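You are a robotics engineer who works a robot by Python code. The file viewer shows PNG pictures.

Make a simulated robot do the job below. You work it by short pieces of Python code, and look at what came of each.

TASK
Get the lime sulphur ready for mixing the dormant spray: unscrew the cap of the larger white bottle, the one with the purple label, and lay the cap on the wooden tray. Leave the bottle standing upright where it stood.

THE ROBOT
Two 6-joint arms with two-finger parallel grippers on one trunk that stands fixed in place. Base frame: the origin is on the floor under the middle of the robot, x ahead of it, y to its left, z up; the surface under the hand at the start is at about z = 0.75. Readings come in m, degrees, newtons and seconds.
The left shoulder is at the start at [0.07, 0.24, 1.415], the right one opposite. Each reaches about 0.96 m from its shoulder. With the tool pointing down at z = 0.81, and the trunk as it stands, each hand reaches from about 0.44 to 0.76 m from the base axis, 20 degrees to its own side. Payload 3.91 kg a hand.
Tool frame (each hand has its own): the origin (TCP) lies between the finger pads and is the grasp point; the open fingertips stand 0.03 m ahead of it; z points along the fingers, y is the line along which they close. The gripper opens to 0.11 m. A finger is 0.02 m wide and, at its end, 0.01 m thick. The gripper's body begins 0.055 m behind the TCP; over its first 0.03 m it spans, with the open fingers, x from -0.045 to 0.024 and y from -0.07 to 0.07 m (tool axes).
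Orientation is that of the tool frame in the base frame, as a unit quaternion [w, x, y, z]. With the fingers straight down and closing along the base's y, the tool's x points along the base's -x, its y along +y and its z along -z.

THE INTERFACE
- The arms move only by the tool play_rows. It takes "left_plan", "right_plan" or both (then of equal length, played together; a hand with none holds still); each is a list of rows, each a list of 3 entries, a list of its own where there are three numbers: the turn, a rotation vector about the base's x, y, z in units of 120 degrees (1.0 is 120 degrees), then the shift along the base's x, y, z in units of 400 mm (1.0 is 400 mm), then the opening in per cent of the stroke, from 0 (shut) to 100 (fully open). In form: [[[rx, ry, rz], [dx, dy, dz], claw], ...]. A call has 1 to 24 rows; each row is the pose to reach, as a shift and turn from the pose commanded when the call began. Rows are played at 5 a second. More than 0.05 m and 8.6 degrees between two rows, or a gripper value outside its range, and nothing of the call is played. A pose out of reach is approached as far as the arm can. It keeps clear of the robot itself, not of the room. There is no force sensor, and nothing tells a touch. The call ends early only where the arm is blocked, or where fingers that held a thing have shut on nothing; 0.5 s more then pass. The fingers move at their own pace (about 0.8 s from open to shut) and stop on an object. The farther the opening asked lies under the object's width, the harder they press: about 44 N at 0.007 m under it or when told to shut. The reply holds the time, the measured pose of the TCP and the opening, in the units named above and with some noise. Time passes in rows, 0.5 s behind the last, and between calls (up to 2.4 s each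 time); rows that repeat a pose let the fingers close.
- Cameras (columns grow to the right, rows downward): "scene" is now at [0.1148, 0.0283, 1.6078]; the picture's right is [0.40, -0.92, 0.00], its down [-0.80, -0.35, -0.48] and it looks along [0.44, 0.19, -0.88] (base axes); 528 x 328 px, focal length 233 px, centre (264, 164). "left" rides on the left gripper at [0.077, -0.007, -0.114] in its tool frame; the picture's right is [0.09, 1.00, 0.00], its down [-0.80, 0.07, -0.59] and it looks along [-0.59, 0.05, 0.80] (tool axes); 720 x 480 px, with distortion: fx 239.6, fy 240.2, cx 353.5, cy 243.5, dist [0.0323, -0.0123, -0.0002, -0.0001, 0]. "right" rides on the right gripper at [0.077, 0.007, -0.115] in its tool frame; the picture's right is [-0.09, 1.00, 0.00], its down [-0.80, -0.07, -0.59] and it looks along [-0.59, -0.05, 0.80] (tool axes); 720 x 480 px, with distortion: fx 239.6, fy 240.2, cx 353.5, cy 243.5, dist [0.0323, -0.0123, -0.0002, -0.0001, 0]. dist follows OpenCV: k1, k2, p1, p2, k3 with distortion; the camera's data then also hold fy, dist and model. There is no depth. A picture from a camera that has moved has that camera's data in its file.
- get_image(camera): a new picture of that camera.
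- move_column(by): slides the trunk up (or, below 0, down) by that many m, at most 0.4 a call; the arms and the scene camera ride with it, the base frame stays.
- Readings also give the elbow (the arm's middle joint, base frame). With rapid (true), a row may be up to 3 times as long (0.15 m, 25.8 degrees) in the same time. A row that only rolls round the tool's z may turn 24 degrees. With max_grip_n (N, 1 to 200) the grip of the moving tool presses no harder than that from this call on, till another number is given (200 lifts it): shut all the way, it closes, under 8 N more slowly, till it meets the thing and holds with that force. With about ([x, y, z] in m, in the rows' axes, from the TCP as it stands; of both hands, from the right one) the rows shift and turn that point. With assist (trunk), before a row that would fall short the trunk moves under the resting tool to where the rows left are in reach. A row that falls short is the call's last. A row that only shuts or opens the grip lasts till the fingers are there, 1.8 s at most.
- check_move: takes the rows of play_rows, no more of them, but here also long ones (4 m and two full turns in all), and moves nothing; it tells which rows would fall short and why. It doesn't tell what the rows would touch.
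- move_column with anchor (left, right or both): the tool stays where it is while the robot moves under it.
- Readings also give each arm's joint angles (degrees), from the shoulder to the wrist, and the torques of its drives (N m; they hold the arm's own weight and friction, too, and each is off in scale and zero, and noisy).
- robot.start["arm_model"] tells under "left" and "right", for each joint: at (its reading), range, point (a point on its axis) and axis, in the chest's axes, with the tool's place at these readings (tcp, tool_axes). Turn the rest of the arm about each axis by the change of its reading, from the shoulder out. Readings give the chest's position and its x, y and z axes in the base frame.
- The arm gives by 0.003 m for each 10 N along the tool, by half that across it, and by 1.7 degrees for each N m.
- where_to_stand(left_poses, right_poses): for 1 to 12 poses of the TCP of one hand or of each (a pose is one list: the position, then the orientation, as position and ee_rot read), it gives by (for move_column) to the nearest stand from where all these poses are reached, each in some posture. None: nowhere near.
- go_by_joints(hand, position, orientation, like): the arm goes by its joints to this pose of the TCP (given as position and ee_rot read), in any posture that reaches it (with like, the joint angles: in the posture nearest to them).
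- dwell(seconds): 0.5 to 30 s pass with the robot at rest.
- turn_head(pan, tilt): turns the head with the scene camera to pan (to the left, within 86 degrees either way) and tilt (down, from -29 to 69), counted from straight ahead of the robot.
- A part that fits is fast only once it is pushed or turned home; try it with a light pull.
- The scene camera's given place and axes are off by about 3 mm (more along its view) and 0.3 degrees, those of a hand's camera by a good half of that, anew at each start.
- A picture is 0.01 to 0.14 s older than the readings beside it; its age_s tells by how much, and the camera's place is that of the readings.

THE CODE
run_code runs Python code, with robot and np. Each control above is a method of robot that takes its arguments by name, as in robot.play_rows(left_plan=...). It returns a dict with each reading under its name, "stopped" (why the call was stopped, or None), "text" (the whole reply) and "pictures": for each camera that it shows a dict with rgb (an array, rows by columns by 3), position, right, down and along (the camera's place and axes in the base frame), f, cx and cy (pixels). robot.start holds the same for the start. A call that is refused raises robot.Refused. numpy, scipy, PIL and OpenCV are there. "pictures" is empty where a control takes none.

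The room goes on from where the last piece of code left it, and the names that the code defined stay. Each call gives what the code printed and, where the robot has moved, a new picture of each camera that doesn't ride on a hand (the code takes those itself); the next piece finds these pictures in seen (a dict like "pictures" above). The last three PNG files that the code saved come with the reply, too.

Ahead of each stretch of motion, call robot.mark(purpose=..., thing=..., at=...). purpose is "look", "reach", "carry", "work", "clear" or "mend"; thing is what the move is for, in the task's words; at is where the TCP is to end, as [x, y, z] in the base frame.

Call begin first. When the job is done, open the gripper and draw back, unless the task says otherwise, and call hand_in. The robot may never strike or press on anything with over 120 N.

Request:
begin()

```text
The code runs in /workdir/runs/start0.
t: 0.0
left_position: [0.3881, 0.4539, 1.122]
left_ee_rot: [-0.001, 0.001, 1.0, 0.0]
left_opening: 0.1097
left_joint angles: [-8.1, 75.3, 0.0, 125.0, 73.2, -91.6, 33.6]
left_joint torques: [6.43, 19.22, -1.61, 2.02, -0.13, 0.01, 0.25]
left_elbow: [0.0747, 0.6358, 1.3087]
right_position: [0.7254, -0.2397, 1.1015]
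right_ee_rot: [0.0, 0.0, 1.0, -0.001]
right_opening: 0.1097
right_joint angles: [48.1, 0.1, 0.0, 67.7, 0.1, -115.5, 0.0]
right_joint torques: [27.66, -1.19, -0.69, 9.9, -0.8, 0.57, 0.2]
right_elbow: [0.3888, -0.2386, 1.1568]
trunk travel left (down, up): [-0.91, 0.03]
chest position: [0.0039, 0.0019, 1.4141]
chest axes: [[1.0, 0.0, -0.0029], [0.0, 1.0, -0.0014], [0.0029, 0.0014, 1.0]]
head pan, tilt: [23.5, 60.9]
at 0 s; pictures: scene
```

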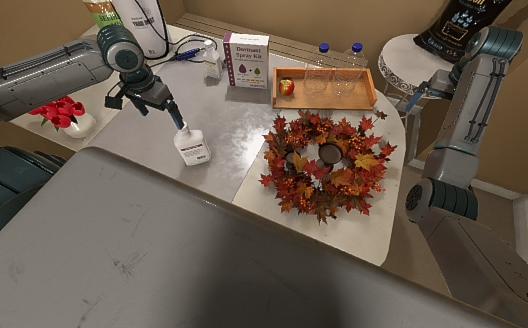

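```python
import cv2, json
from PIL import Image
print({k:v for k,v in robot.start.items() if k not in('pictures','text')})
P={}
for c in ['scene','left','right']:
    r=robot.get_image(camera=c)
    p=r['pictures'][c]; P[c]=p
    print(c,{k:v for k,v in p.items() if k!='rgb'})
    im=Image.fromarray(p['rgb'])
    s=3 if c=='scene' else 2
    im.resize((im.width*s,im.height*s),Image.LANCZOS).save(c+'.png')
```

```text
{'stopped': None, 't': 0.0, 'left_position': [0.3881, 0.4539, 1.122], 'left_ee_rot': [-0.001, 0.001, 1.0, 0.0], 'left_opening': 0.1097, 'left_joint angles': [-8.1, 75.3, 0.0, 125.0, 73.2, -91.6, 33.6], 'left_joint torques': [6.43, 19.22, -1.61, 2.02, -0.13, 0.01, 0.25], 'left_elbow': [0.0747, 0.6358, 1.3087], 'right_position': [0.7254, -0.2397, 1.1015], 'right_ee_rot': [0.0, 0.0, 1.0, -0.001], 'right_opening': 0.1097, 'right_joint angles': [48.1, 0.1, 0.0, 67.7, 0.1, -115.5, 0.0], 'right_joint torques': [27.66, -1.19, -0.69, 9.9, -0.8, 0.57, 0.2], 'right_elbow': [0.3888, -0.2386, 1.1568], 'trunk travel left (down, up)': [-0.91, 0.03], 'chest position': [0.0039, 0.0019, 1.4141], 'chest axes': [[1.0, 0.0, -0.0029], [0.0, 1.0, -0.0014], [0.0029, 0.0014, 1.0]], 'head pan, tilt': [23.5, 60.9], 'arm_model': {'left': {'at': [-8.12, 75.29, 0.0, 125.0, 73.23, -91.57, 33.65], 'range': [[-66.0, 170.0], [-23.0, 147.0], [0.0, 0.0], [2.0, 144.0], [-164.0, 164.0], [-115.0, 115.0], [-172.0, 172.0]], 'point': [[0.0659, 0.1639, 0.0011], [0.0659, 0.2381, 0.0012], [0.0616, 0.3571, -0.0296], [0.0713, 0.6348, -0.1042], [0.1779, 0.5867, -0.1064], [0.3814, 0.4509, -0.099], [0.3817, 0.451, -0.154]], 'axis': [[0.0, -1.0, -0.0014], [0.9904, 0.0002, -0.1384], [0.0, 0.0, 0.0], [-0.1339, -0.2527, -0.9582], [-0.8315, 0.5548, -0.0301], [-0.5549, -0.8319, -0.0042], [-0.0046, -0.0019, 1.0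]], 'slides': [False, False, False, False, False, False, False], 'tcp': [0.3823, 0.4513, -0.289], 'tool_axes': [[-1.0, 0.001, -0.0046], [0.001, 1.0, 0.0019], [0.0046, 0.0019, -1.0]]}, 'right': {'at': [48.05, 0.05, 0.0, 67.69, 0.06, -115.52, 0.0], 'range': [[-66.0, 170.0], [-23.0, 147.0], [0.0, 0.0], [2.0, 144.0], [-164.0, 164.0], [-115.0, 115.0], [-172.0, 172.0]], 'point': [[0.0659, -0.1677, 0.0007], [0.0659, -0.2419, 0.0006], [0.1577, -0.2419, -0.0814], [0.385, -0.2419, -0.2577], [0.4974, -0.2421, -0.2254], [0.7176, -0.2423, -0.1185], [0.7179, -0.2422, -0.1735]], 'axis': [[0.0, -1.0, -0.0014], [-0.6663, 0.001, -0.7457], [0.0, 0.0, 0.0], [-0.0007, -1.0, -0.0007], [0.8995, -0.0009, 0.4368], [-0.0002, -1.0, -0.0017], [0.0066, 0.0017, -1.0]], 'slides': [False, False, False, False, False, False, False], 'tcp': [0.7188, -0.242, -0.3085], 'tool_axes': [[-1.0, 0.0003, -0.0066], [0.0003, 1.0, 0.0017], [0.0066, 0.0017, -1.0]]}}}
scene {'position': array([0.1148, 0.0283, 1.6078]), 'right': array([ 3.984e-01, -9.172e-01,  1.000e-04]), 'down': array([-0.8027, -0.3487, -0.4838]), 'along': array([ 0.4438,  0.1927, -0.8752]), 'f': 233.0, 'cx': 264.0, 'cy': 164.0, 'age_s': 0.109}
left {'position': array([0.3112, 0.4474, 1.2353]), 'right': array([-0.0865,  0.9962, -0.001 ]), 'down': array([0.8016, 0.0702, 0.5937]), 'along': array([ 0.5916,  0.0506, -0.8047]), 'f': 239.6, 'cx': 353.5, 'cy': 243.5, 'fy': 240.2, 'dist': array([ 0.0323, -0.0123, -0.0002, -0.0001,  0.    ]), 'model': 'radial', 'age_s': 0.126}
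right {'position': array([ 0.6483, -0.2338,  1.2162]), 'right': array([ 0.0882,  0.9961, -0.0018]), 'down': array([ 0.8006, -0.0699,  0.5951]), 'along': array([ 0.5926, -0.0538, -0.8037]), 'f': 239.6, 'cx': 353.5, 'cy': 243.5, 'fy': 240.2, 'dist': array([ 0.0323, -0.0123, -0.0002, -0.0001,  0.    ]), 'model': 'radial', 'age_s': 0.114}
at 0 s; pictures: scene.png, left.png, right.png
```

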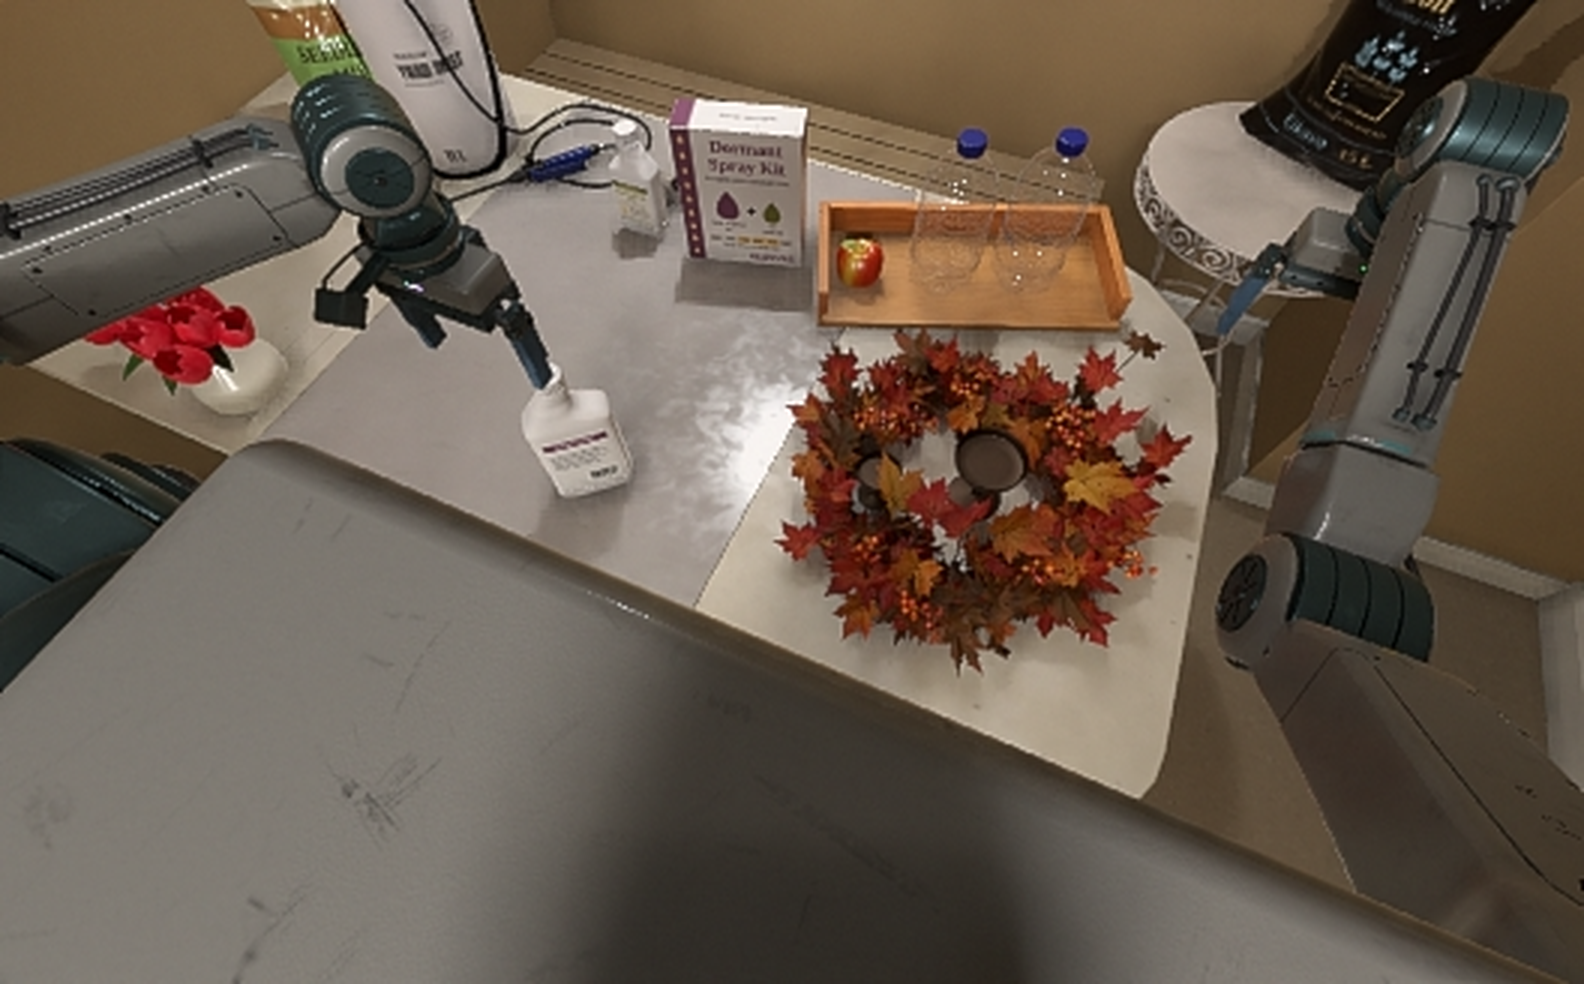

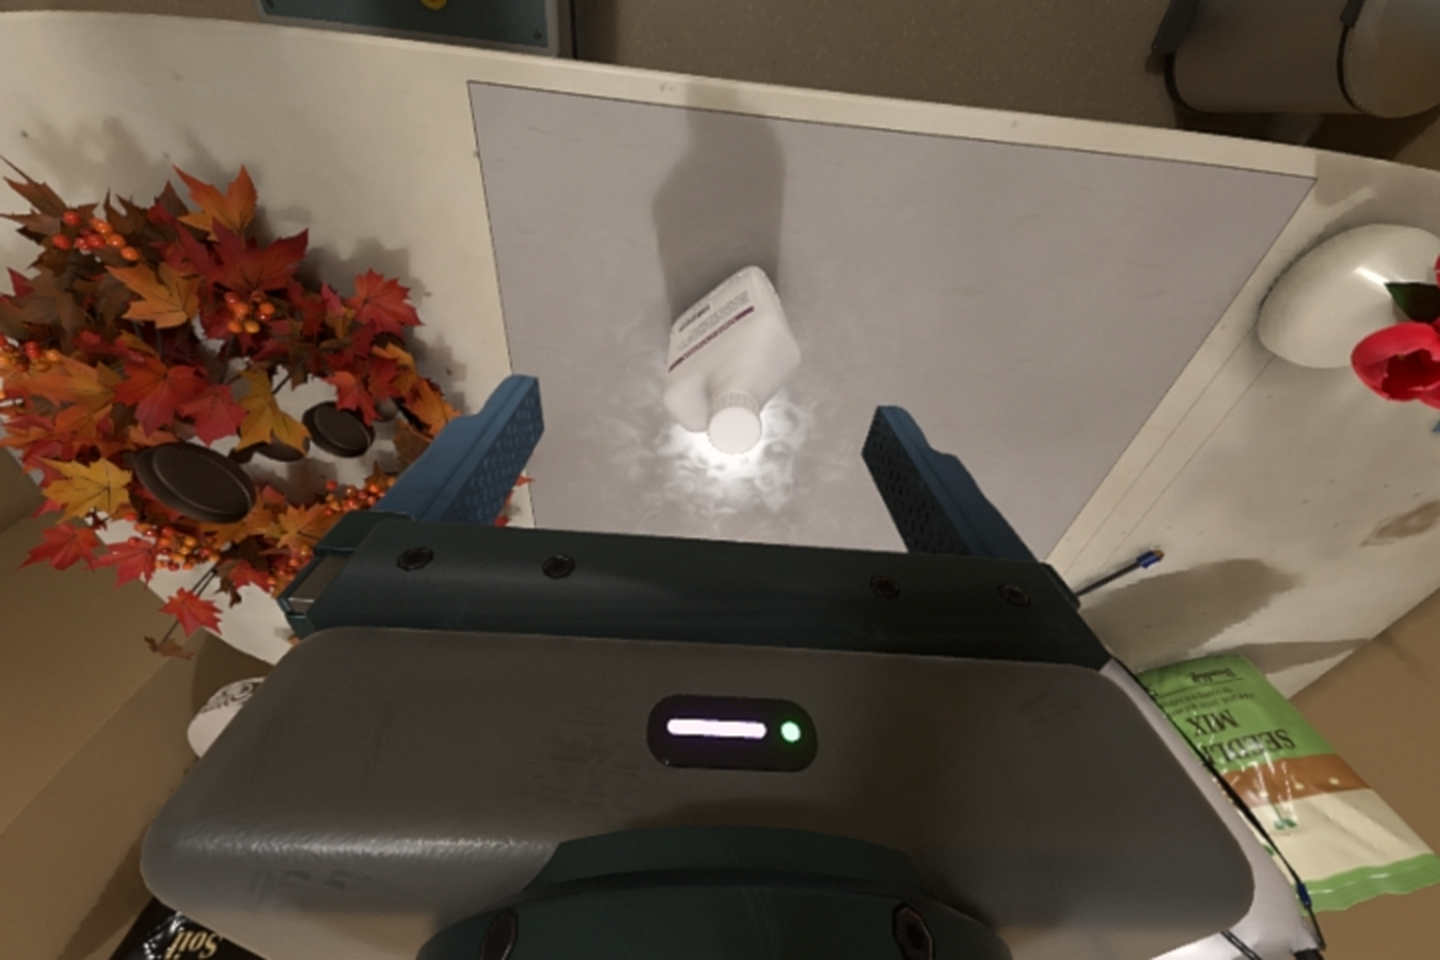

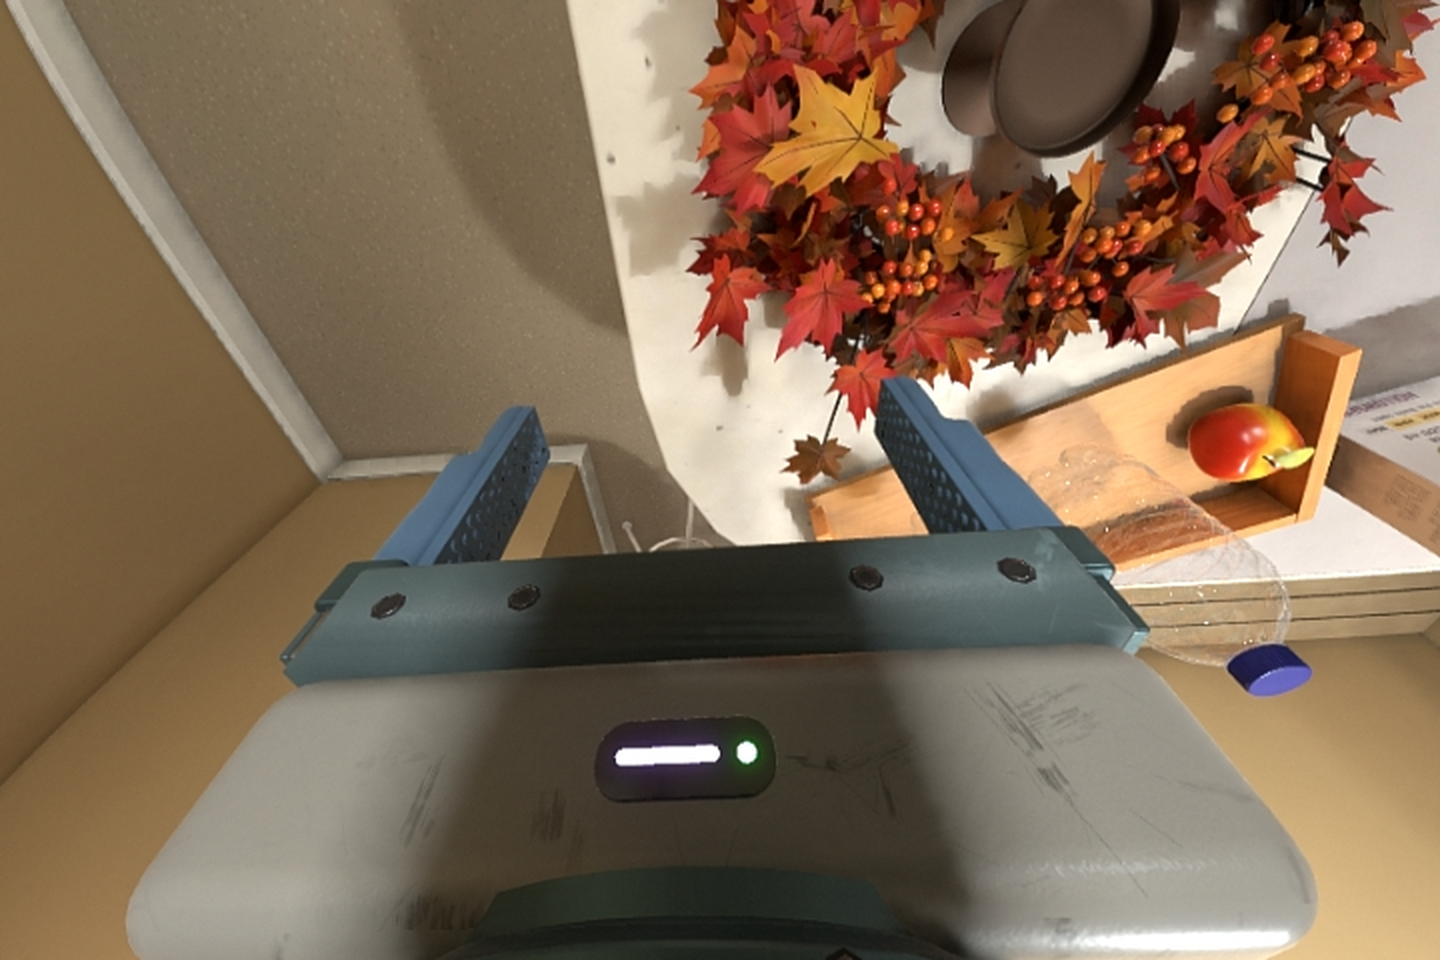

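```python
from scipy.spatial.transform import Rotation as Rot
def ray(p,u,v):
    if 'dist' in p and p['dist'] is not None:
        K=np.array([[p['f'],0,p['cx']],[0,p['fy'],p['cy']],[0,0,1]])
        x,y=cv2.undistortPoints(np.array([[[u,v]]],float),K,np.array(p['dist'],float))[0,0]
    else:
        x,y=(u-p['cx'])/p['f'],(v-p['cy'])/p['f']
    d=np.array(p['right'])*x+np.array(p['down'])*y+np.array(p['along'])
    return np.array(p['position']),d/np.linalg.norm(d)
def onz(p,u,v,z):
    o,d=ray(p,u,v); return o+d*(z-o[2])/d[2]
def proj(p,X):
    X=np.atleast_2d(X)-np.array(p['position'])
    c=np.stack([X@p['right'],X@p['down'],X@p['along']],1)
    if 'dist' in p and p['dist'] is not None:
        K=np.array([[p['f'],0,p['cx']],[0,p['fy'],p['cy']],[0,0,1]])
        return cv2.projectPoints(c,np.zeros(3),np.zeros(3),K,np.array(p['dist'],float))[0][:,0]
    return np.stack([c[:,0]/c[:,2]*p['f']+p['cx'],c[:,1]/c[:,2]*p['f']+p['cy']],1)
def tri(*rs):
    A=np.zeros((3,3));b=np.zeros(3)
    for o,d in rs:
        M=np.eye(3)-np.outer(d,d);A+=M;b+=M@o
    X=np.linalg.solve(A,b)
    return X,[float(np.linalg.norm(np.cross(X-o,d))) for o,d in rs]
def crop(p,u0,v0,u1,v1,s,name,grid=10,pts=None,lines=None,gamma=1):
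    rgb=p['rgb'] if isinstance(p,dict) else p
    a=rgb[v0:v1,u0:u1].astype(np.float32)
    a=255*(np.clip(a,0,255)/255)**gamma
    a=cv2.resize(a,None,fx=s,fy=s,interpolation=cv2.INTER_CUBIC).clip(0,255).astype(np.uint8).copy()
    T=lambda q:(int(round((q[0]-u0+.5)*s-.5)),int(round((q[1]-v0+.5)*s-.5)))
    if grid:
        for u in range((u0//grid+1)*grid,u1,grid):
            x=T((u,0))[0]; cv2.line(a,(x,0),(x,10),(0,255,0),1); cv2.putText(a,str(u),(x-12,22),0,.4,(0,255,0),1)
        for v in range((v0//grid+1)*grid,v1,grid):
            y=T((0,v))[1]; cv2.line(a,(0,y),(10,y),(0,255,0),1); cv2.putText(a,str(v),(12,y+4),0,.4,(0,255,0),1)
        for u in range((u0//grid+1)*grid,u1,grid):
            for v in range((v0//grid+1)*grid,v1,grid): cv2.circle(a,T((u,v)),1,(0,200,0),-1)
    if pts is not None:
        for q in pts: cv2.circle(a,T(q),3,(255,0,0),-1)
    if lines is not None:
        for L in lines:
            for q0,q1 in zip(L[:-1],L[1:]): cv2.line(a,T(q0),T(q1),(0,0,255),1,cv2.LINE_AA)
    Image.fromarray(a).save(name)
def avg(c,n=6):
    ps=[robot.get_image(camera=c)['pictures'][c] for i in range(n)]
    p=dict(ps[-1]); p['rgb']=np.mean([q['rgb'].astype(float) for q in ps],0).round().astype(np.uint8)
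    for k in ['position','right','down','along']: p[k]=np.mean([q[k] for q in ps],0)
    return p
S0=avg('scene');L0=avg('left');R0=avg('right')
crop(S0,160,110,225,180,14,'a.png',gamma=1.5)
crop(L0,315,120,415,240,9,'b.png',gamma=1.5)
crop(S0,190,20,400,130,7,'c.png')
print(robot.get_image(camera='scene')['text'])
```

```text
taken
at 0 s; pictures: a.png, b.png, c.png
```

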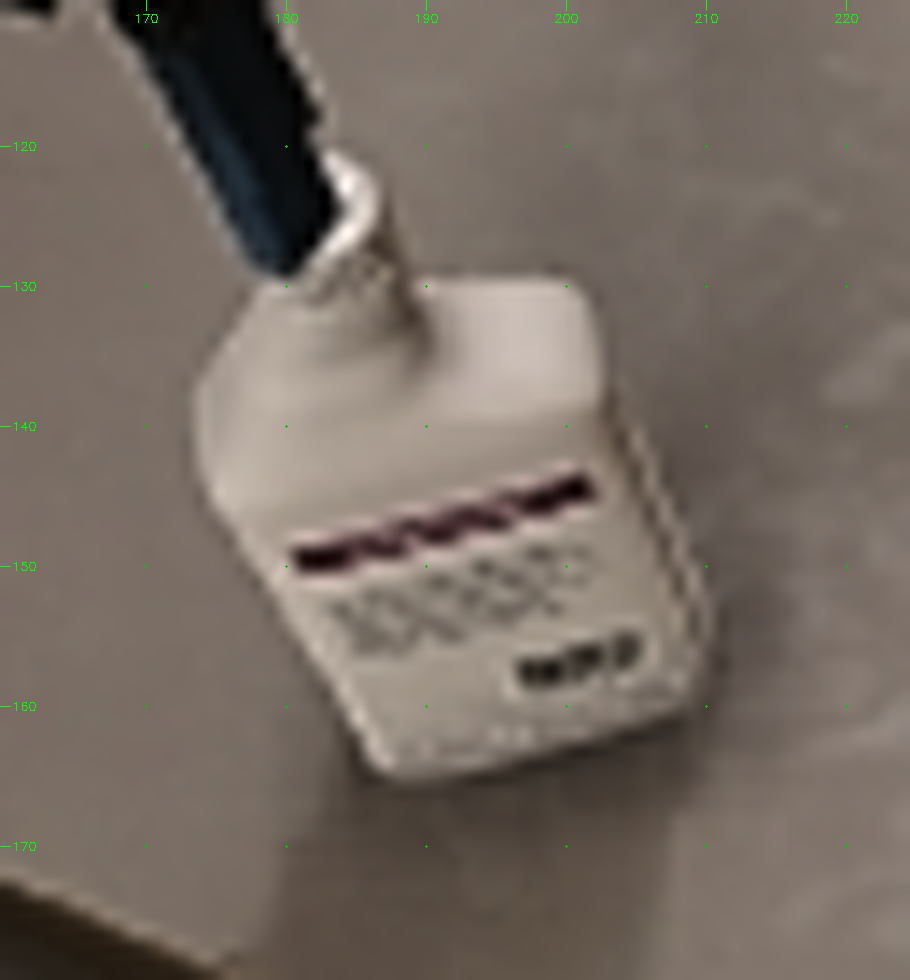

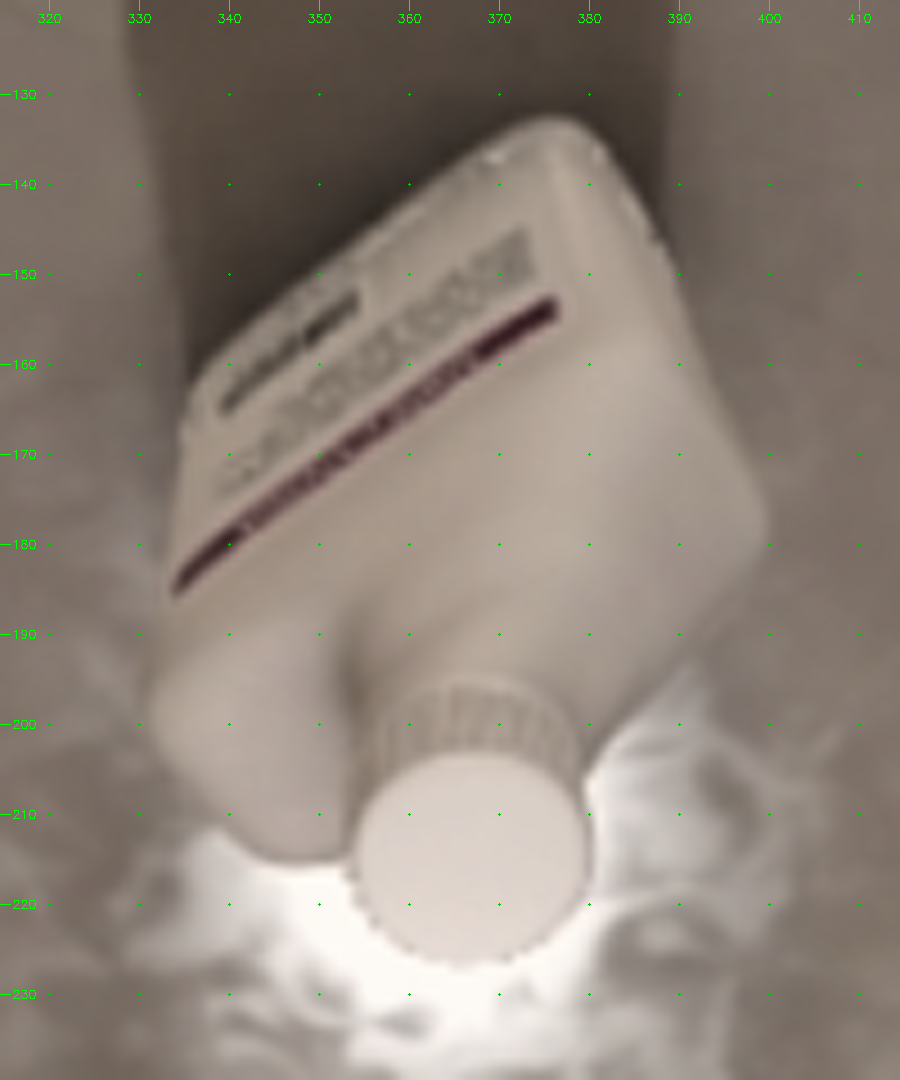

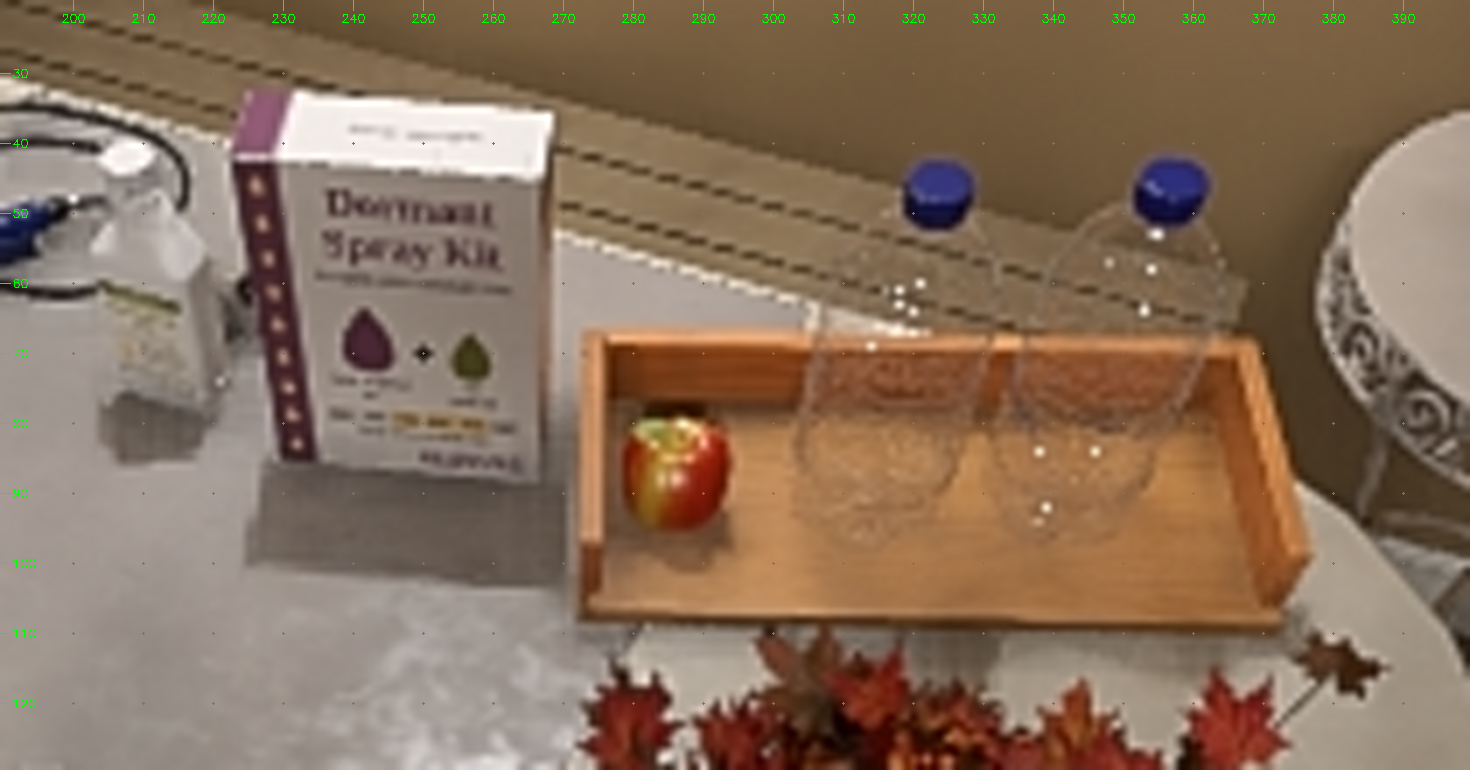

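```python
np.set_printoptions(precision=4,suppress=True)
print('stripe L',tri(ray(S0,180.6,149.6),ray(L0,376.3,153.5)))
print('stripe R',tri(ray(S0,202,144.3),ray(L0,333.7,185)))
print('cap',tri(ray(S0,181.5,124.3),ray(L0,367,215)))
for z in (0.75,):
  print('base S',[onz(S0,u,v,z) for u,v in [(187,165),(190,165.3),(208,160.3),(210.5,157)]])
  print('base L',[onz(L0,u,v,z) for u,v in [(376,132.3),(371,134),(337,160.5),(381,135),(388,147)]])
print('mat corner',[onz(L0,u/2,v/2,.75) for u,v in [(468,81),(1317,178),(533,525),(1050,555)]])
print('mat S',[onz(S0,u/3,v/3,.75) for u,v in [(695,605),(790,430),(255,437)]])
print('table edge L',[onz(L0,u/2,v/2,.75) for u,v in [(100,12),(400,40),(700,76),(1000,108),(1300,147)]])
print('tray FL',tri(ray(S0,272.5,107.5),ray(R0,1297/2,315/2)))
print('tray FR',tri(ray(S0,372,108.5),ray(R0,806/2,497/2)))
print('tray left wall top front',tri(ray(S0,272.5,97),ray(R0,1361/2,349/2)))
print('apple',tri(ray(S0,286.2,87),ray(R0,1245/2,441/2)))
print('bluecap',tri(ray(S0,323.7,45.5),ray(R0,1277/2,680/2)))
print('candle',tri(ray(S0,991/3,460/3),ray(R0,1085/2,50/2),ray(L0,193/2,482/2)))
print('box',[onz(S0,u,v,.75) for u,v in [(229.5,85.5),(266,88)]])
print('small bottle',onz(S0,213,75,.75))
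print('vase',tri(ray(S0,240/3,375/3),ray(L0,1350/2,295/2)))
print('wreath',[onz(S0,u/3,v/3,.80) for u,v in [(780,540),(790,410),(835,345),(910,332),(1100,350),(1190,440),(965,670)]])
```

```text
stripe L (array([0.4082, 0.4863, 0.8946]), [0.002509948507971123, 0.002509948507971197])
stripe R (array([0.4612, 0.4294, 0.8895]), [0.0025774817302000297, 0.0025774817302000874])
cap (array([0.452 , 0.475 , 0.9921]), [0.0036200917771920197, 0.003620091777192068])
base S [array([0.4166, 0.5116, 0.75  ]), array([0.4204, 0.4993, 0.75  ]), array([0.4715, 0.4423, 0.75  ]), array([0.49  , 0.4407, 0.75  ])]
base L [array([0.408 , 0.4975, 0.75  ]), array([0.4117, 0.4886, 0.75  ]), array([0.4659, 0.4273, 0.75  ]), array([0.4118, 0.5075, 0.75  ]), array([0.4318, 0.5243, 0.75  ])]
mat corner [array([0.2999, 0.2622, 0.75  ]), array([0.3013, 0.9627, 0.75  ]), array([0.7507, 0.2526, 0.75  ]), array([0.7429, 0.9608, 0.75  ])]
mat S [array([0.3476, 0.2655, 0.75  ]), array([0.6444, 0.2615, 0.75  ]), array([0.3206, 0.9758, 0.75  ])]
table edge L [array([0.28  , 0.0011, 0.75  ]), array([0.2809, 0.2172, 0.75  ]), array([0.2809, 0.439 , 0.75  ]), array([0.2804, 0.6752, 0.75  ]), array([0.2826, 0.9311, 0.75  ])]
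tray FL (array([0.8404, 0.2988, 0.7596]), [0.004169551324804023, 0.004169551324804105])
tray FR (array([ 1.0211, -0.1418,  0.7576]), [0.008347039612112918, 0.008347039612112455])
tray left wall top front (array([0.851 , 0.3054, 0.8164]), [0.0036002344979881476, 0.0036002344979881706])
apple (array([0.9486, 0.2742, 0.8031]), [0.0047055383368140935, 0.004705538336814167])
bluecap (array([1.0146, 0.156 , 1.0118]), [0.0022718838557576203, 0.00227188385575783])
candle (array([ 0.6337, -0.0211,  0.8548]), [0.005526802998526097, 0.0019020181477126775, 0.004812580351576992])
box [array([0.904 , 0.5655, 0.75  ]), array([0.9626, 0.3853, 0.75  ])]
small bottle [0.9388 0.6826 0.75  ]
vase (array([0.3803, 1.0117, 0.8019]), [0.0040021570044694, 0.004002157004469157])
wreath [array([0.4543, 0.1924, 0.8   ]), array([0.6446, 0.2615, 0.8   ]), array([0.7802, 0.2472, 0.8   ]), array([0.849 , 0.1527, 0.8   ]), array([ 0.9284, -0.1179,  0.8   ]), array([ 0.8179, -0.264 ,  0.8   ]), array([ 0.3883, -0.0713,  0.8   ])]
at 0 s; pictures: none, as the robot has not moved
```

```python
def plane_view(p,O,ex,ey,xr,yr,res=0.0003,grid=0.01,gamma=1.5):
    xs=np.arange(xr[0],xr[1],res); ys=np.arange(yr[1],yr[0],-res)
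    XX,YY=np.meshgrid(xs,ys)
    X=np.array(O)+XX.reshape(-1,1)*np.array(ex)+YY.reshape(-1,1)*np.array(ey)
    uv=proj(p,X).reshape(len(ys),len(xs),2).astype(np.float32)
    a=cv2.remap(p['rgb'],uv[...,0],uv[...,1],cv2.INTER_CUBIC)
    a=(255*(a/255.)**gamma).astype(np.uint8)
    gx=np.arange(np.ceil(xr[0]/grid),xr[1]/grid);gy=np.arange(np.ceil(yr[0]/grid),yr[1]/grid)
    for i in gx:
        x=int(round((i*grid-xr[0])/res))
        if i%2==0: cv2.putText(a,'%d'%round(i*grid*1000),(x-12,12),0,.4,(0,255,0),1)
        for j in gy:
            y=int(round((yr[1]-j*grid)/res)); cv2.circle(a,(x,y),1,(0,220,0),-1)
    for j in gy:
        if j%2==0: cv2.putText(a,'%d'%round(j*grid*1000),(2,int(round((yr[1]-j*grid)/res))+4),0,.4,(0,255,0),1)
    return a
C=np.array([0.458,0.477,0])
an=np.radians(41.5); n=np.array([np.cos(an),np.sin(an),0]); w=np.array([n[1],-n[0],0]); Z=np.array([0,0,1.])
def side(p,C,**k):
    d=C-p['position']; d[2]=0; d/=np.linalg.norm(d); print('az',np.degrees(np.arctan2(d[1],d[0])))
    return plane_view(p,C,[d[1],-d[0],0],Z,(-.09,.09),(.64,1.04),res=.0004,**k)
Image.fromarray(np.hstack([side(S0,C),side(L0,C)])).save('a.png')
Image.fromarray(np.hstack([plane_view(p,C+Z*.752,w,n,(-.09,.13),(-.07,.15)) for p in (S0,L0)])).save('b.png')
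Image.fromarray(np.hstack([plane_view(p,C+Z*.92,w,n,(-.11,.11),(-.11,.11)) for p in (S0,L0)])).save('c.png')
```

```text
az 52.588482277307286
az 11.39997291249085
at 0 s; pictures: a.png, b.png, c.png
```

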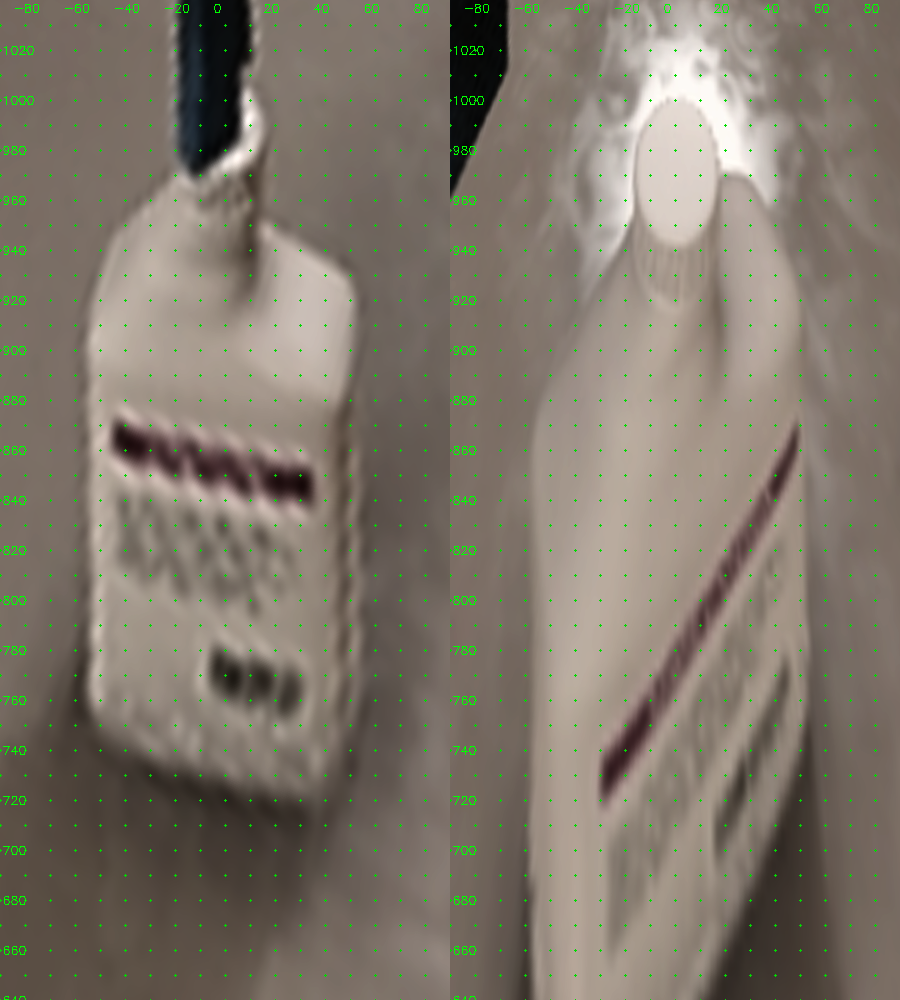

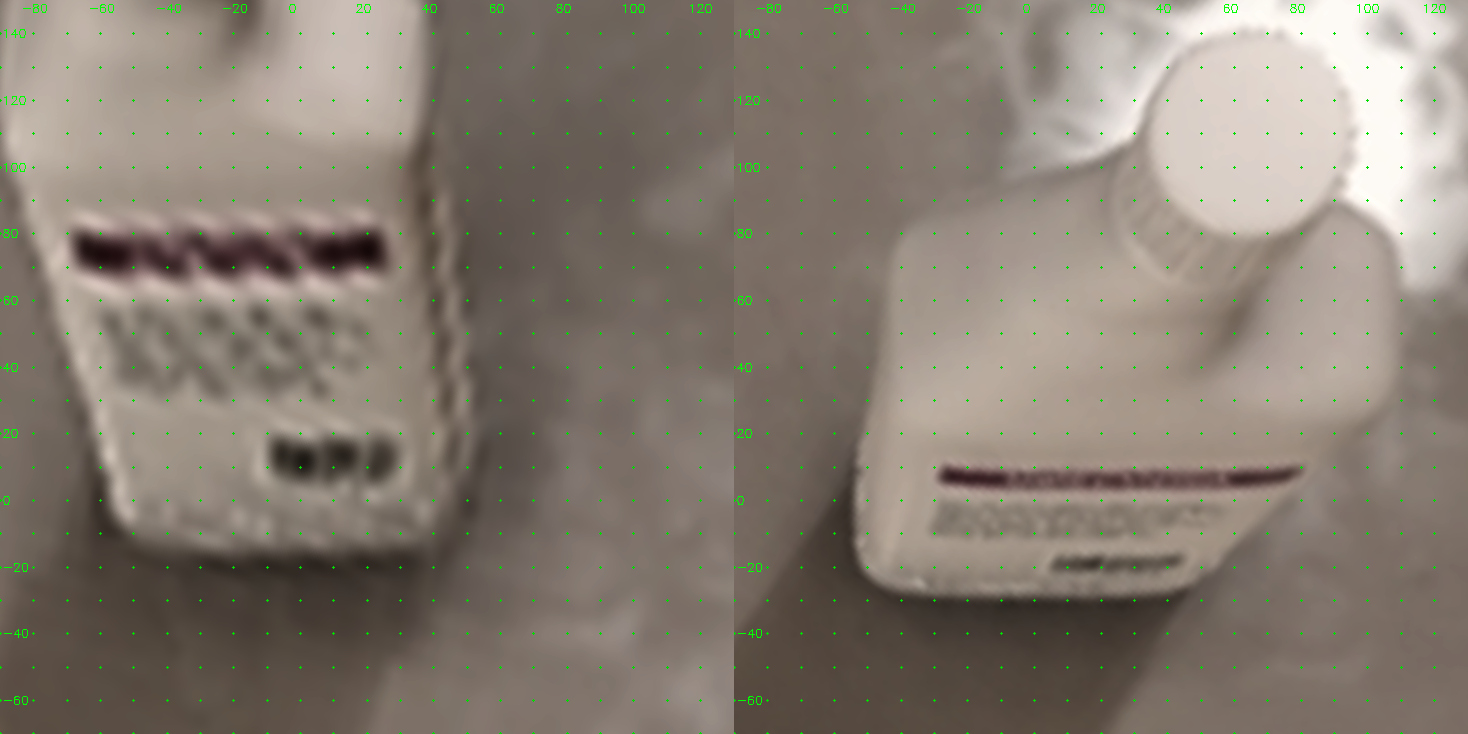

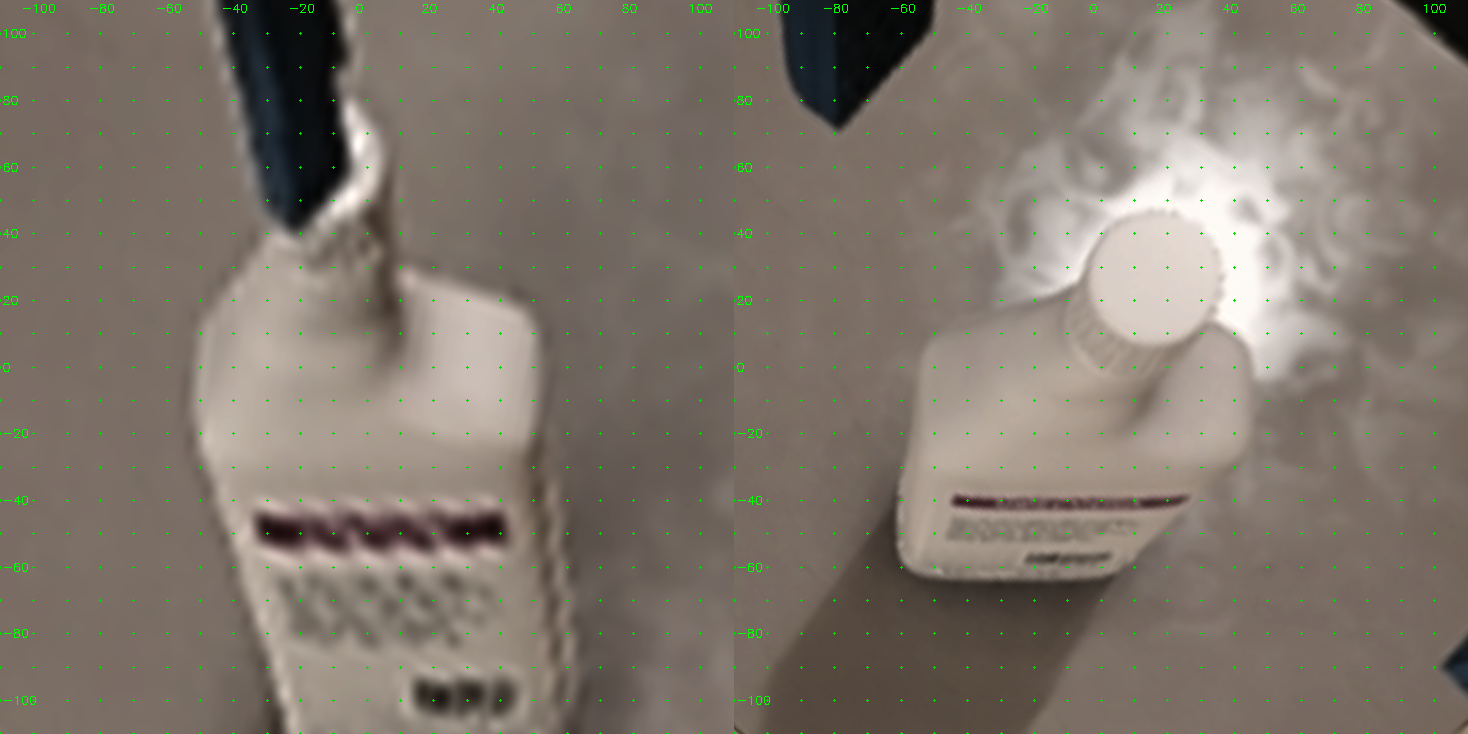

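```python
from scipy.optimize import least_squares
AM=robot.start['arm_model']
CH=np.array(robot.start['chest position'])
def fk(h,q,chest=None,full=False):
    m=AM[h]; Rm=np.eye(3); t=np.zeros(3); pts=[]
    for i in range(7):
        p=np.array(m['point'][i]); pts.append(Rm@p+t)
        a=np.array(m['axis'][i])
        if np.linalg.norm(a)<.5: continue
        Ri=Rot.from_rotvec(a/np.linalg.norm(a)*np.radians(q[i]-m['at'][i])).as_matrix()
        t=Rm@(p-Ri@p)+t; Rm=Rm@Ri
    c=CH if chest is None else chest
    P_=Rm@np.array(m['tcp'])+t+c; R_=Rm@np.array(m['tool_axes']).T
    return (P_,R_,np.array(pts)+c) if full else (P_,R_)
def ik(h,p,R,q0,chest=None):
    idx=[0,1,3,4,5,6]
    def f(x):
        q=np.zeros(7);q[idx]=x
        P_,R_=fk(h,q,chest); return np.r_[(P_-p)*5,Rot.from_matrix(R_@R.T).as_rotvec()]
    s=least_squares(f,np.array(q0,float)[idx],method='lm'); q=np.zeros(7);q[idx]=s.x
    return q,np.linalg.norm(s.fun)
def ori(az,down,roll=0):
    az,down=np.radians([az,down])
    z=np.array([np.cos(az)*np.cos(down),np.sin(az)*np.cos(down),-np.sin(down)]); y=np.array([-np.sin(az),np.cos(az),0]); x=np.cross(y,z)
    return np.stack([x,y,z],1)@Rot.from_euler('z',roll,degrees=True).as_matrix()
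def quat(R): q=Rot.from_matrix(R).as_quat(); return [float(q[3]),*map(float,q[:3])]
def mat(q): return Rot.from_quat([q[1],q[2],q[3],q[0]]).as_matrix()
pose=lambda p,R:[*map(float,p),*quat(R)]
C=np.array([0.455,0.4764,0])
def wts(**k):
    try: return robot.where_to_stand(**k)['text']
    except robot.Refused as e: return 'refused '+str(e)
print('right at bottle',[wts(right_poses=[pose(C+Z*.85,ori(az,15))]) for az in (41.5,90,131.5)])
print('right at tray',[wts(right_poses=[pose([.95,.15,.80],ori(25,d))]) for d in (20,45)])
print('left at tray',[wts(left_poses=[pose([.915,.21,.795],ori(0,d))]) for d in (45,55,65)])
print('left at bottle',wts(left_poses=[pose(C+Z*.865-w*.018,ori(-48.5,15))]))
qL0=robot.start['left_joint angles'];qR0=robot.start['right_joint angles']
print(fk('left',qL0)[0],fk('right',qR0)[0])
np.set_printoptions(precision=3,suppress=True,linewidth=160)
print('L grasp',ik('left',C+Z*.865-w*.018,ori(-48.5,15),[0,40,0,80,70,-60,0]))
print('L pre',ik('left',C+Z*.89-w*.11,ori(-48.5,15),[0,40,0,80,70,-60,0]))
for x in (.70,.73,.75,.77):
  for y in (-.06,-.03,0):
    for zb in (.90,.93):
      q,e=ik('right',np.array([x,y,zb+.243]),ori(0,90),qR0)
      ql,el=ik('left',np.array([x,y,zb+.113])-w*.018,ori(-48.5,15),[30,-10,0,60,70,-40,-40])
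      print(x,y,zb,q.round(0),round(e,3),ql.round(0),round(el,3))
```

```text
right at bottle ['by: None', 'by: None', 'by: None']
right at tray ['by: None', 'by: None']
left at tray ['by: -0.4', 'by: None', 'by: None']
left at bottle by: -0.1
[0.3863 0.4534 1.1252] [ 0.723  -0.2406  1.1062]
L grasp (array([  -9.314,   40.345,    0.   ,   61.903,  133.966,  -64.677, -116.06 ]), np.float64(8.716388724762747e-16))
L pre (array([ -17.332,   48.778,    0.   ,   60.317,  146.319,  -69.727, -121.845]), np.float64(9.429811393831932e-16))
0.7 -0.06 0.9 [  49.  -19.    0.   68.  -14. -119.    8.] 0.0 [ 17. -17.   0.  77.  48. -49. -69.] 0.0
0.7 -0.06 0.93 [  52.  -19.    0.   69.  -14. -122.    8.] 0.0 [ 18. -18.   0.  81.  45. -52. -64.] 0.0
0.7 -0.03 0.9 [  50.  -21.    0.   66.  -15. -117.   10.] 0.0 [ 17. -14.   0.  79.  51. -50. -68.] 0.0
0.7 -0.03 0.93 [  52.  -22.    0.   67.  -15. -120.   10.] 0.0 [ 18. -15.   0.  83.  48. -53. -63.] 0.0
0.7 0 0.9 [  51.  -24.    0.   63.  -16. -115.   12.] 0.0 [ 17. -11.   0.  80.  54. -51. -67.] 0.0
0.7 0 0.93 [  53.  -24.    0.   64.  -16. -118.   12.] 0.0 [ 17. -11.   0.  84.  51. -54. -63.] 0.0
0.73 -0.06 0.9 [  54.  -17.    0.   59.  -11. -114.    9.] 0.0 [ 22. -16.   0.  71.  51. -47. -70.] 0.0
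0.73 -0.06 0.93 [  56.  -17.    0.   60.  -11. -117.    9.] 0.0 [ 22. -17.   0.  75.  47. -50. -65.] 0.0
0.73 -0.03 0.9 [  55.  -20.    0.   57.  -12. -113.   12.] 0.0 [ 22. -13.   0.  73.  53. -48. -69.] 0.0
0.73 -0.03 0.93 [  57.  -20.    0.   58.  -12. -116.   12.] 0.0 [ 22. -14.   0.  77.  49. -51. -65.] 0.0
0.73 0 0.9 [  56.  -22.    0.   53.  -13. -111.   14.] 0.0 [ 21. -10.   0.  74.  56. -50. -69.] 0.0
0.73 0 0.93 [  58.  -22.    0.   54.  -12. -114.   14.] 0.0 [ 22. -10.   0.  78.  52. -52. -64.] 0.0
0.75 -0.06 0.9 [  58.  -16.    0.   53.   -9. -111.   10.] 0.0 [ 25. -15.   0.  66.  53. -45. -71.] 0.0
0.75 -0.06 0.93 [  60.  -16.    0.   54.   -9. -114.   10.] 0.0 [ 25. -16.   0.  71.  48. -48. -66.] 0.0
0.75 -0.03 0.9 [  59.  -19.    0.   49.  -10. -109.   13.] 0.0 [ 25. -12.   0.  68.  55. -47. -71.] 0.0
0.75 -0.03 0.93 [  61.  -19.    0.   51.  -10. -112.   13.] 0.0 [ 25. -13.   0.  72.  51. -50. -66.] 0.0
0.75 0 0.9 [  60.  -21.    0.   45.  -11. -107.   15.] 0.0 [ 24.  -9.   0.  69.  57. -49. -70.] 0.0
0.75 0 0.93 [  62.  -21.    0.   47.  -10. -110.   15.] 0.0 [ 25. -10.   0.  74.  54. -51. -65.] 0.0
0.77 -0.06 0.9 [  62.  -15.    0.   45.   -8. -107.   11.] 0.0 [ 29. -14.   0.  61.  55. -44. -73.] 0.0
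0.77 -0.06 0.93 [  63.  -15.    0.   46.   -7. -110.   11.] 0.0 [ 29. -15.   0.  66.  50. -47. -67.] 0.0
0.77 -0.03 0.9 [  63.  -18.    0.   41.   -8. -105.   14.] 0.0 [ 28. -12.   0.  63.  57. -46. -72.] 0.0
0.77 -0.03 0.93 [  65.  -18.    0.   42.   -8. -108.   14.] 0.0 [ 28. -12.   0.  68.  53. -48. -67.] 0.0
0.77 0 0.9 [  65.  -20.    0.   36.   -8. -103.   16.] 0.0 [ 28.  -9.   0.  64.  59. -48. -72.] 0.0
0.77 0 0.93 [  67.  -20.    0.   38.   -8. -106.   16.] 0.0 [ 28.  -9.   0.  69.  55. -50. -67.] 0.0
at 0 s; pictures: scene
```

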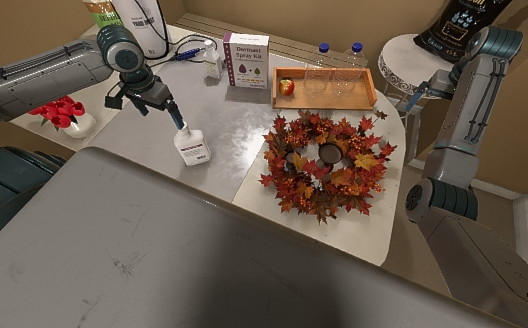

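```python
X_=np.array([1.,0,0]);Y_=np.array([0,1.,0])
Image.fromarray(np.hstack([plane_view(p,[0,0,.762],-Y_,X_,(-.42,.02),(.66,1.1),res=.0006,grid=.02,gamma=1) for p in (S0,R0)])).save('a.png')
crop(R0,480,60,720,300,5,'b.png',grid=20)
Image.fromarray(np.hstack([plane_view(p,[0,0,.81],-Y_,X_,(-.32,.32),(.3,1.0),res=.0011,grid=.05,gamma=1) for p in (S0,R0,L0)])).save('c.png')
def state():
    return ST
ST=robot.start
CMD={h:(np.array(ST[h+'_position']),mat(ST[h+'_ee_rot'])) for h in('left','right')}
def rows(h,traj,base=None):
    p0,R0_=CMD[h] if base is None else base
    return [[list(map(float,np.degrees(Rot.from_matrix(R@R0_.T).as_rotvec())/120)),list(map(float,(np.array(p)-p0)/.4)),float(g)] for p,R,g in traj]
for d in (35,40,45,50,55):
    for x in (.89,.91):
        r=robot.check_move(left_plan=rows('left',[(np.array([x,.22,.79]),ori(0,d),100)]))
        print(d,x,r['text'])
```

```text
35 0.89 left hand would fall short: row 1 (row 1: the arm is stretched; short by 0.074 m and 6.0 degrees; the last pose is in reach with the trunk moved by -0.25 m; with assist the robot looks for a place from which the rows are in reach)
35 0.91 left hand would fall short: row 1 (row 1: the arm is stretched; short by 0.091 m and 8.0 degrees; the last pose is in reach with the trunk moved by -0.3 m; with assist the robot looks for a place from which the rows are in reach)
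40 0.89 left hand would fall short: row 1 (row 1: the arm is stretched; short by 0.076 m and 6.0 degrees; the last pose is in reach with the trunk moved by -0.15 m; with assist the robot looks for a place from which the rows are in reach)
40 0.91 left hand would fall short: row 1 (row 1: joint 3 at its end (1 is at the shoulder); short by 0.094 m and 7.0 degrees; the last pose is in reach with the trunk moved by -0.2 m; with assist the robot looks for a place from which the rows are in reach)
45 0.89 left hand would fall short: row 1 (row 1: the arm is stretched; short by 0.08 m and 5.0 degrees; the last pose is in reach with the trunk moved by -0.15 m; with assist the robot looks for a place from which the rows are in reach)
45 0.91 left hand would fall short: row 1 (row 1: the arm is stretched; short by 0.098 m and 6.0 degrees; the last pose is in reach with the trunk moved by -0.2 m; with assist the robot looks for a place from which the rows are in reach)
50 0.89 left hand would fall short: row 1 (row 1: the arm is stretched; short by 0.086 m and 5.0 degrees; the last pose is in reach with the trunk moved by -0.15 m; with assist the robot looks for a place from which the rows are in reach)
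50 0.91 left hand would fall short: row 1 (row 1: joint 3 at its end (1 is at the shoulder); short by 0.105 m and 7.0 degrees; the last pose is in reach with the trunk moved by -0.2 m; with assist the robot looks for a place from which the rows are in reach)
55 0.89 left hand would fall short: row 1 (row 1: the arm is stretched; short by 0.092 m and 5.0 degrees; the last pose is in reach with the trunk moved by -0.2 m; with assist the robot looks for a place from which the rows are in reach)
55 0.91 left hand would fall short: row 1 (row 1: the arm is stretched; short by 0.112 m and 6.0 degrees; the last pose is in reach with the trunk moved by -0.25 m; with assist the robot looks for a place from which the rows are in reach)
at 0 s; pictures: scene, a.png, b.png, c.png
```

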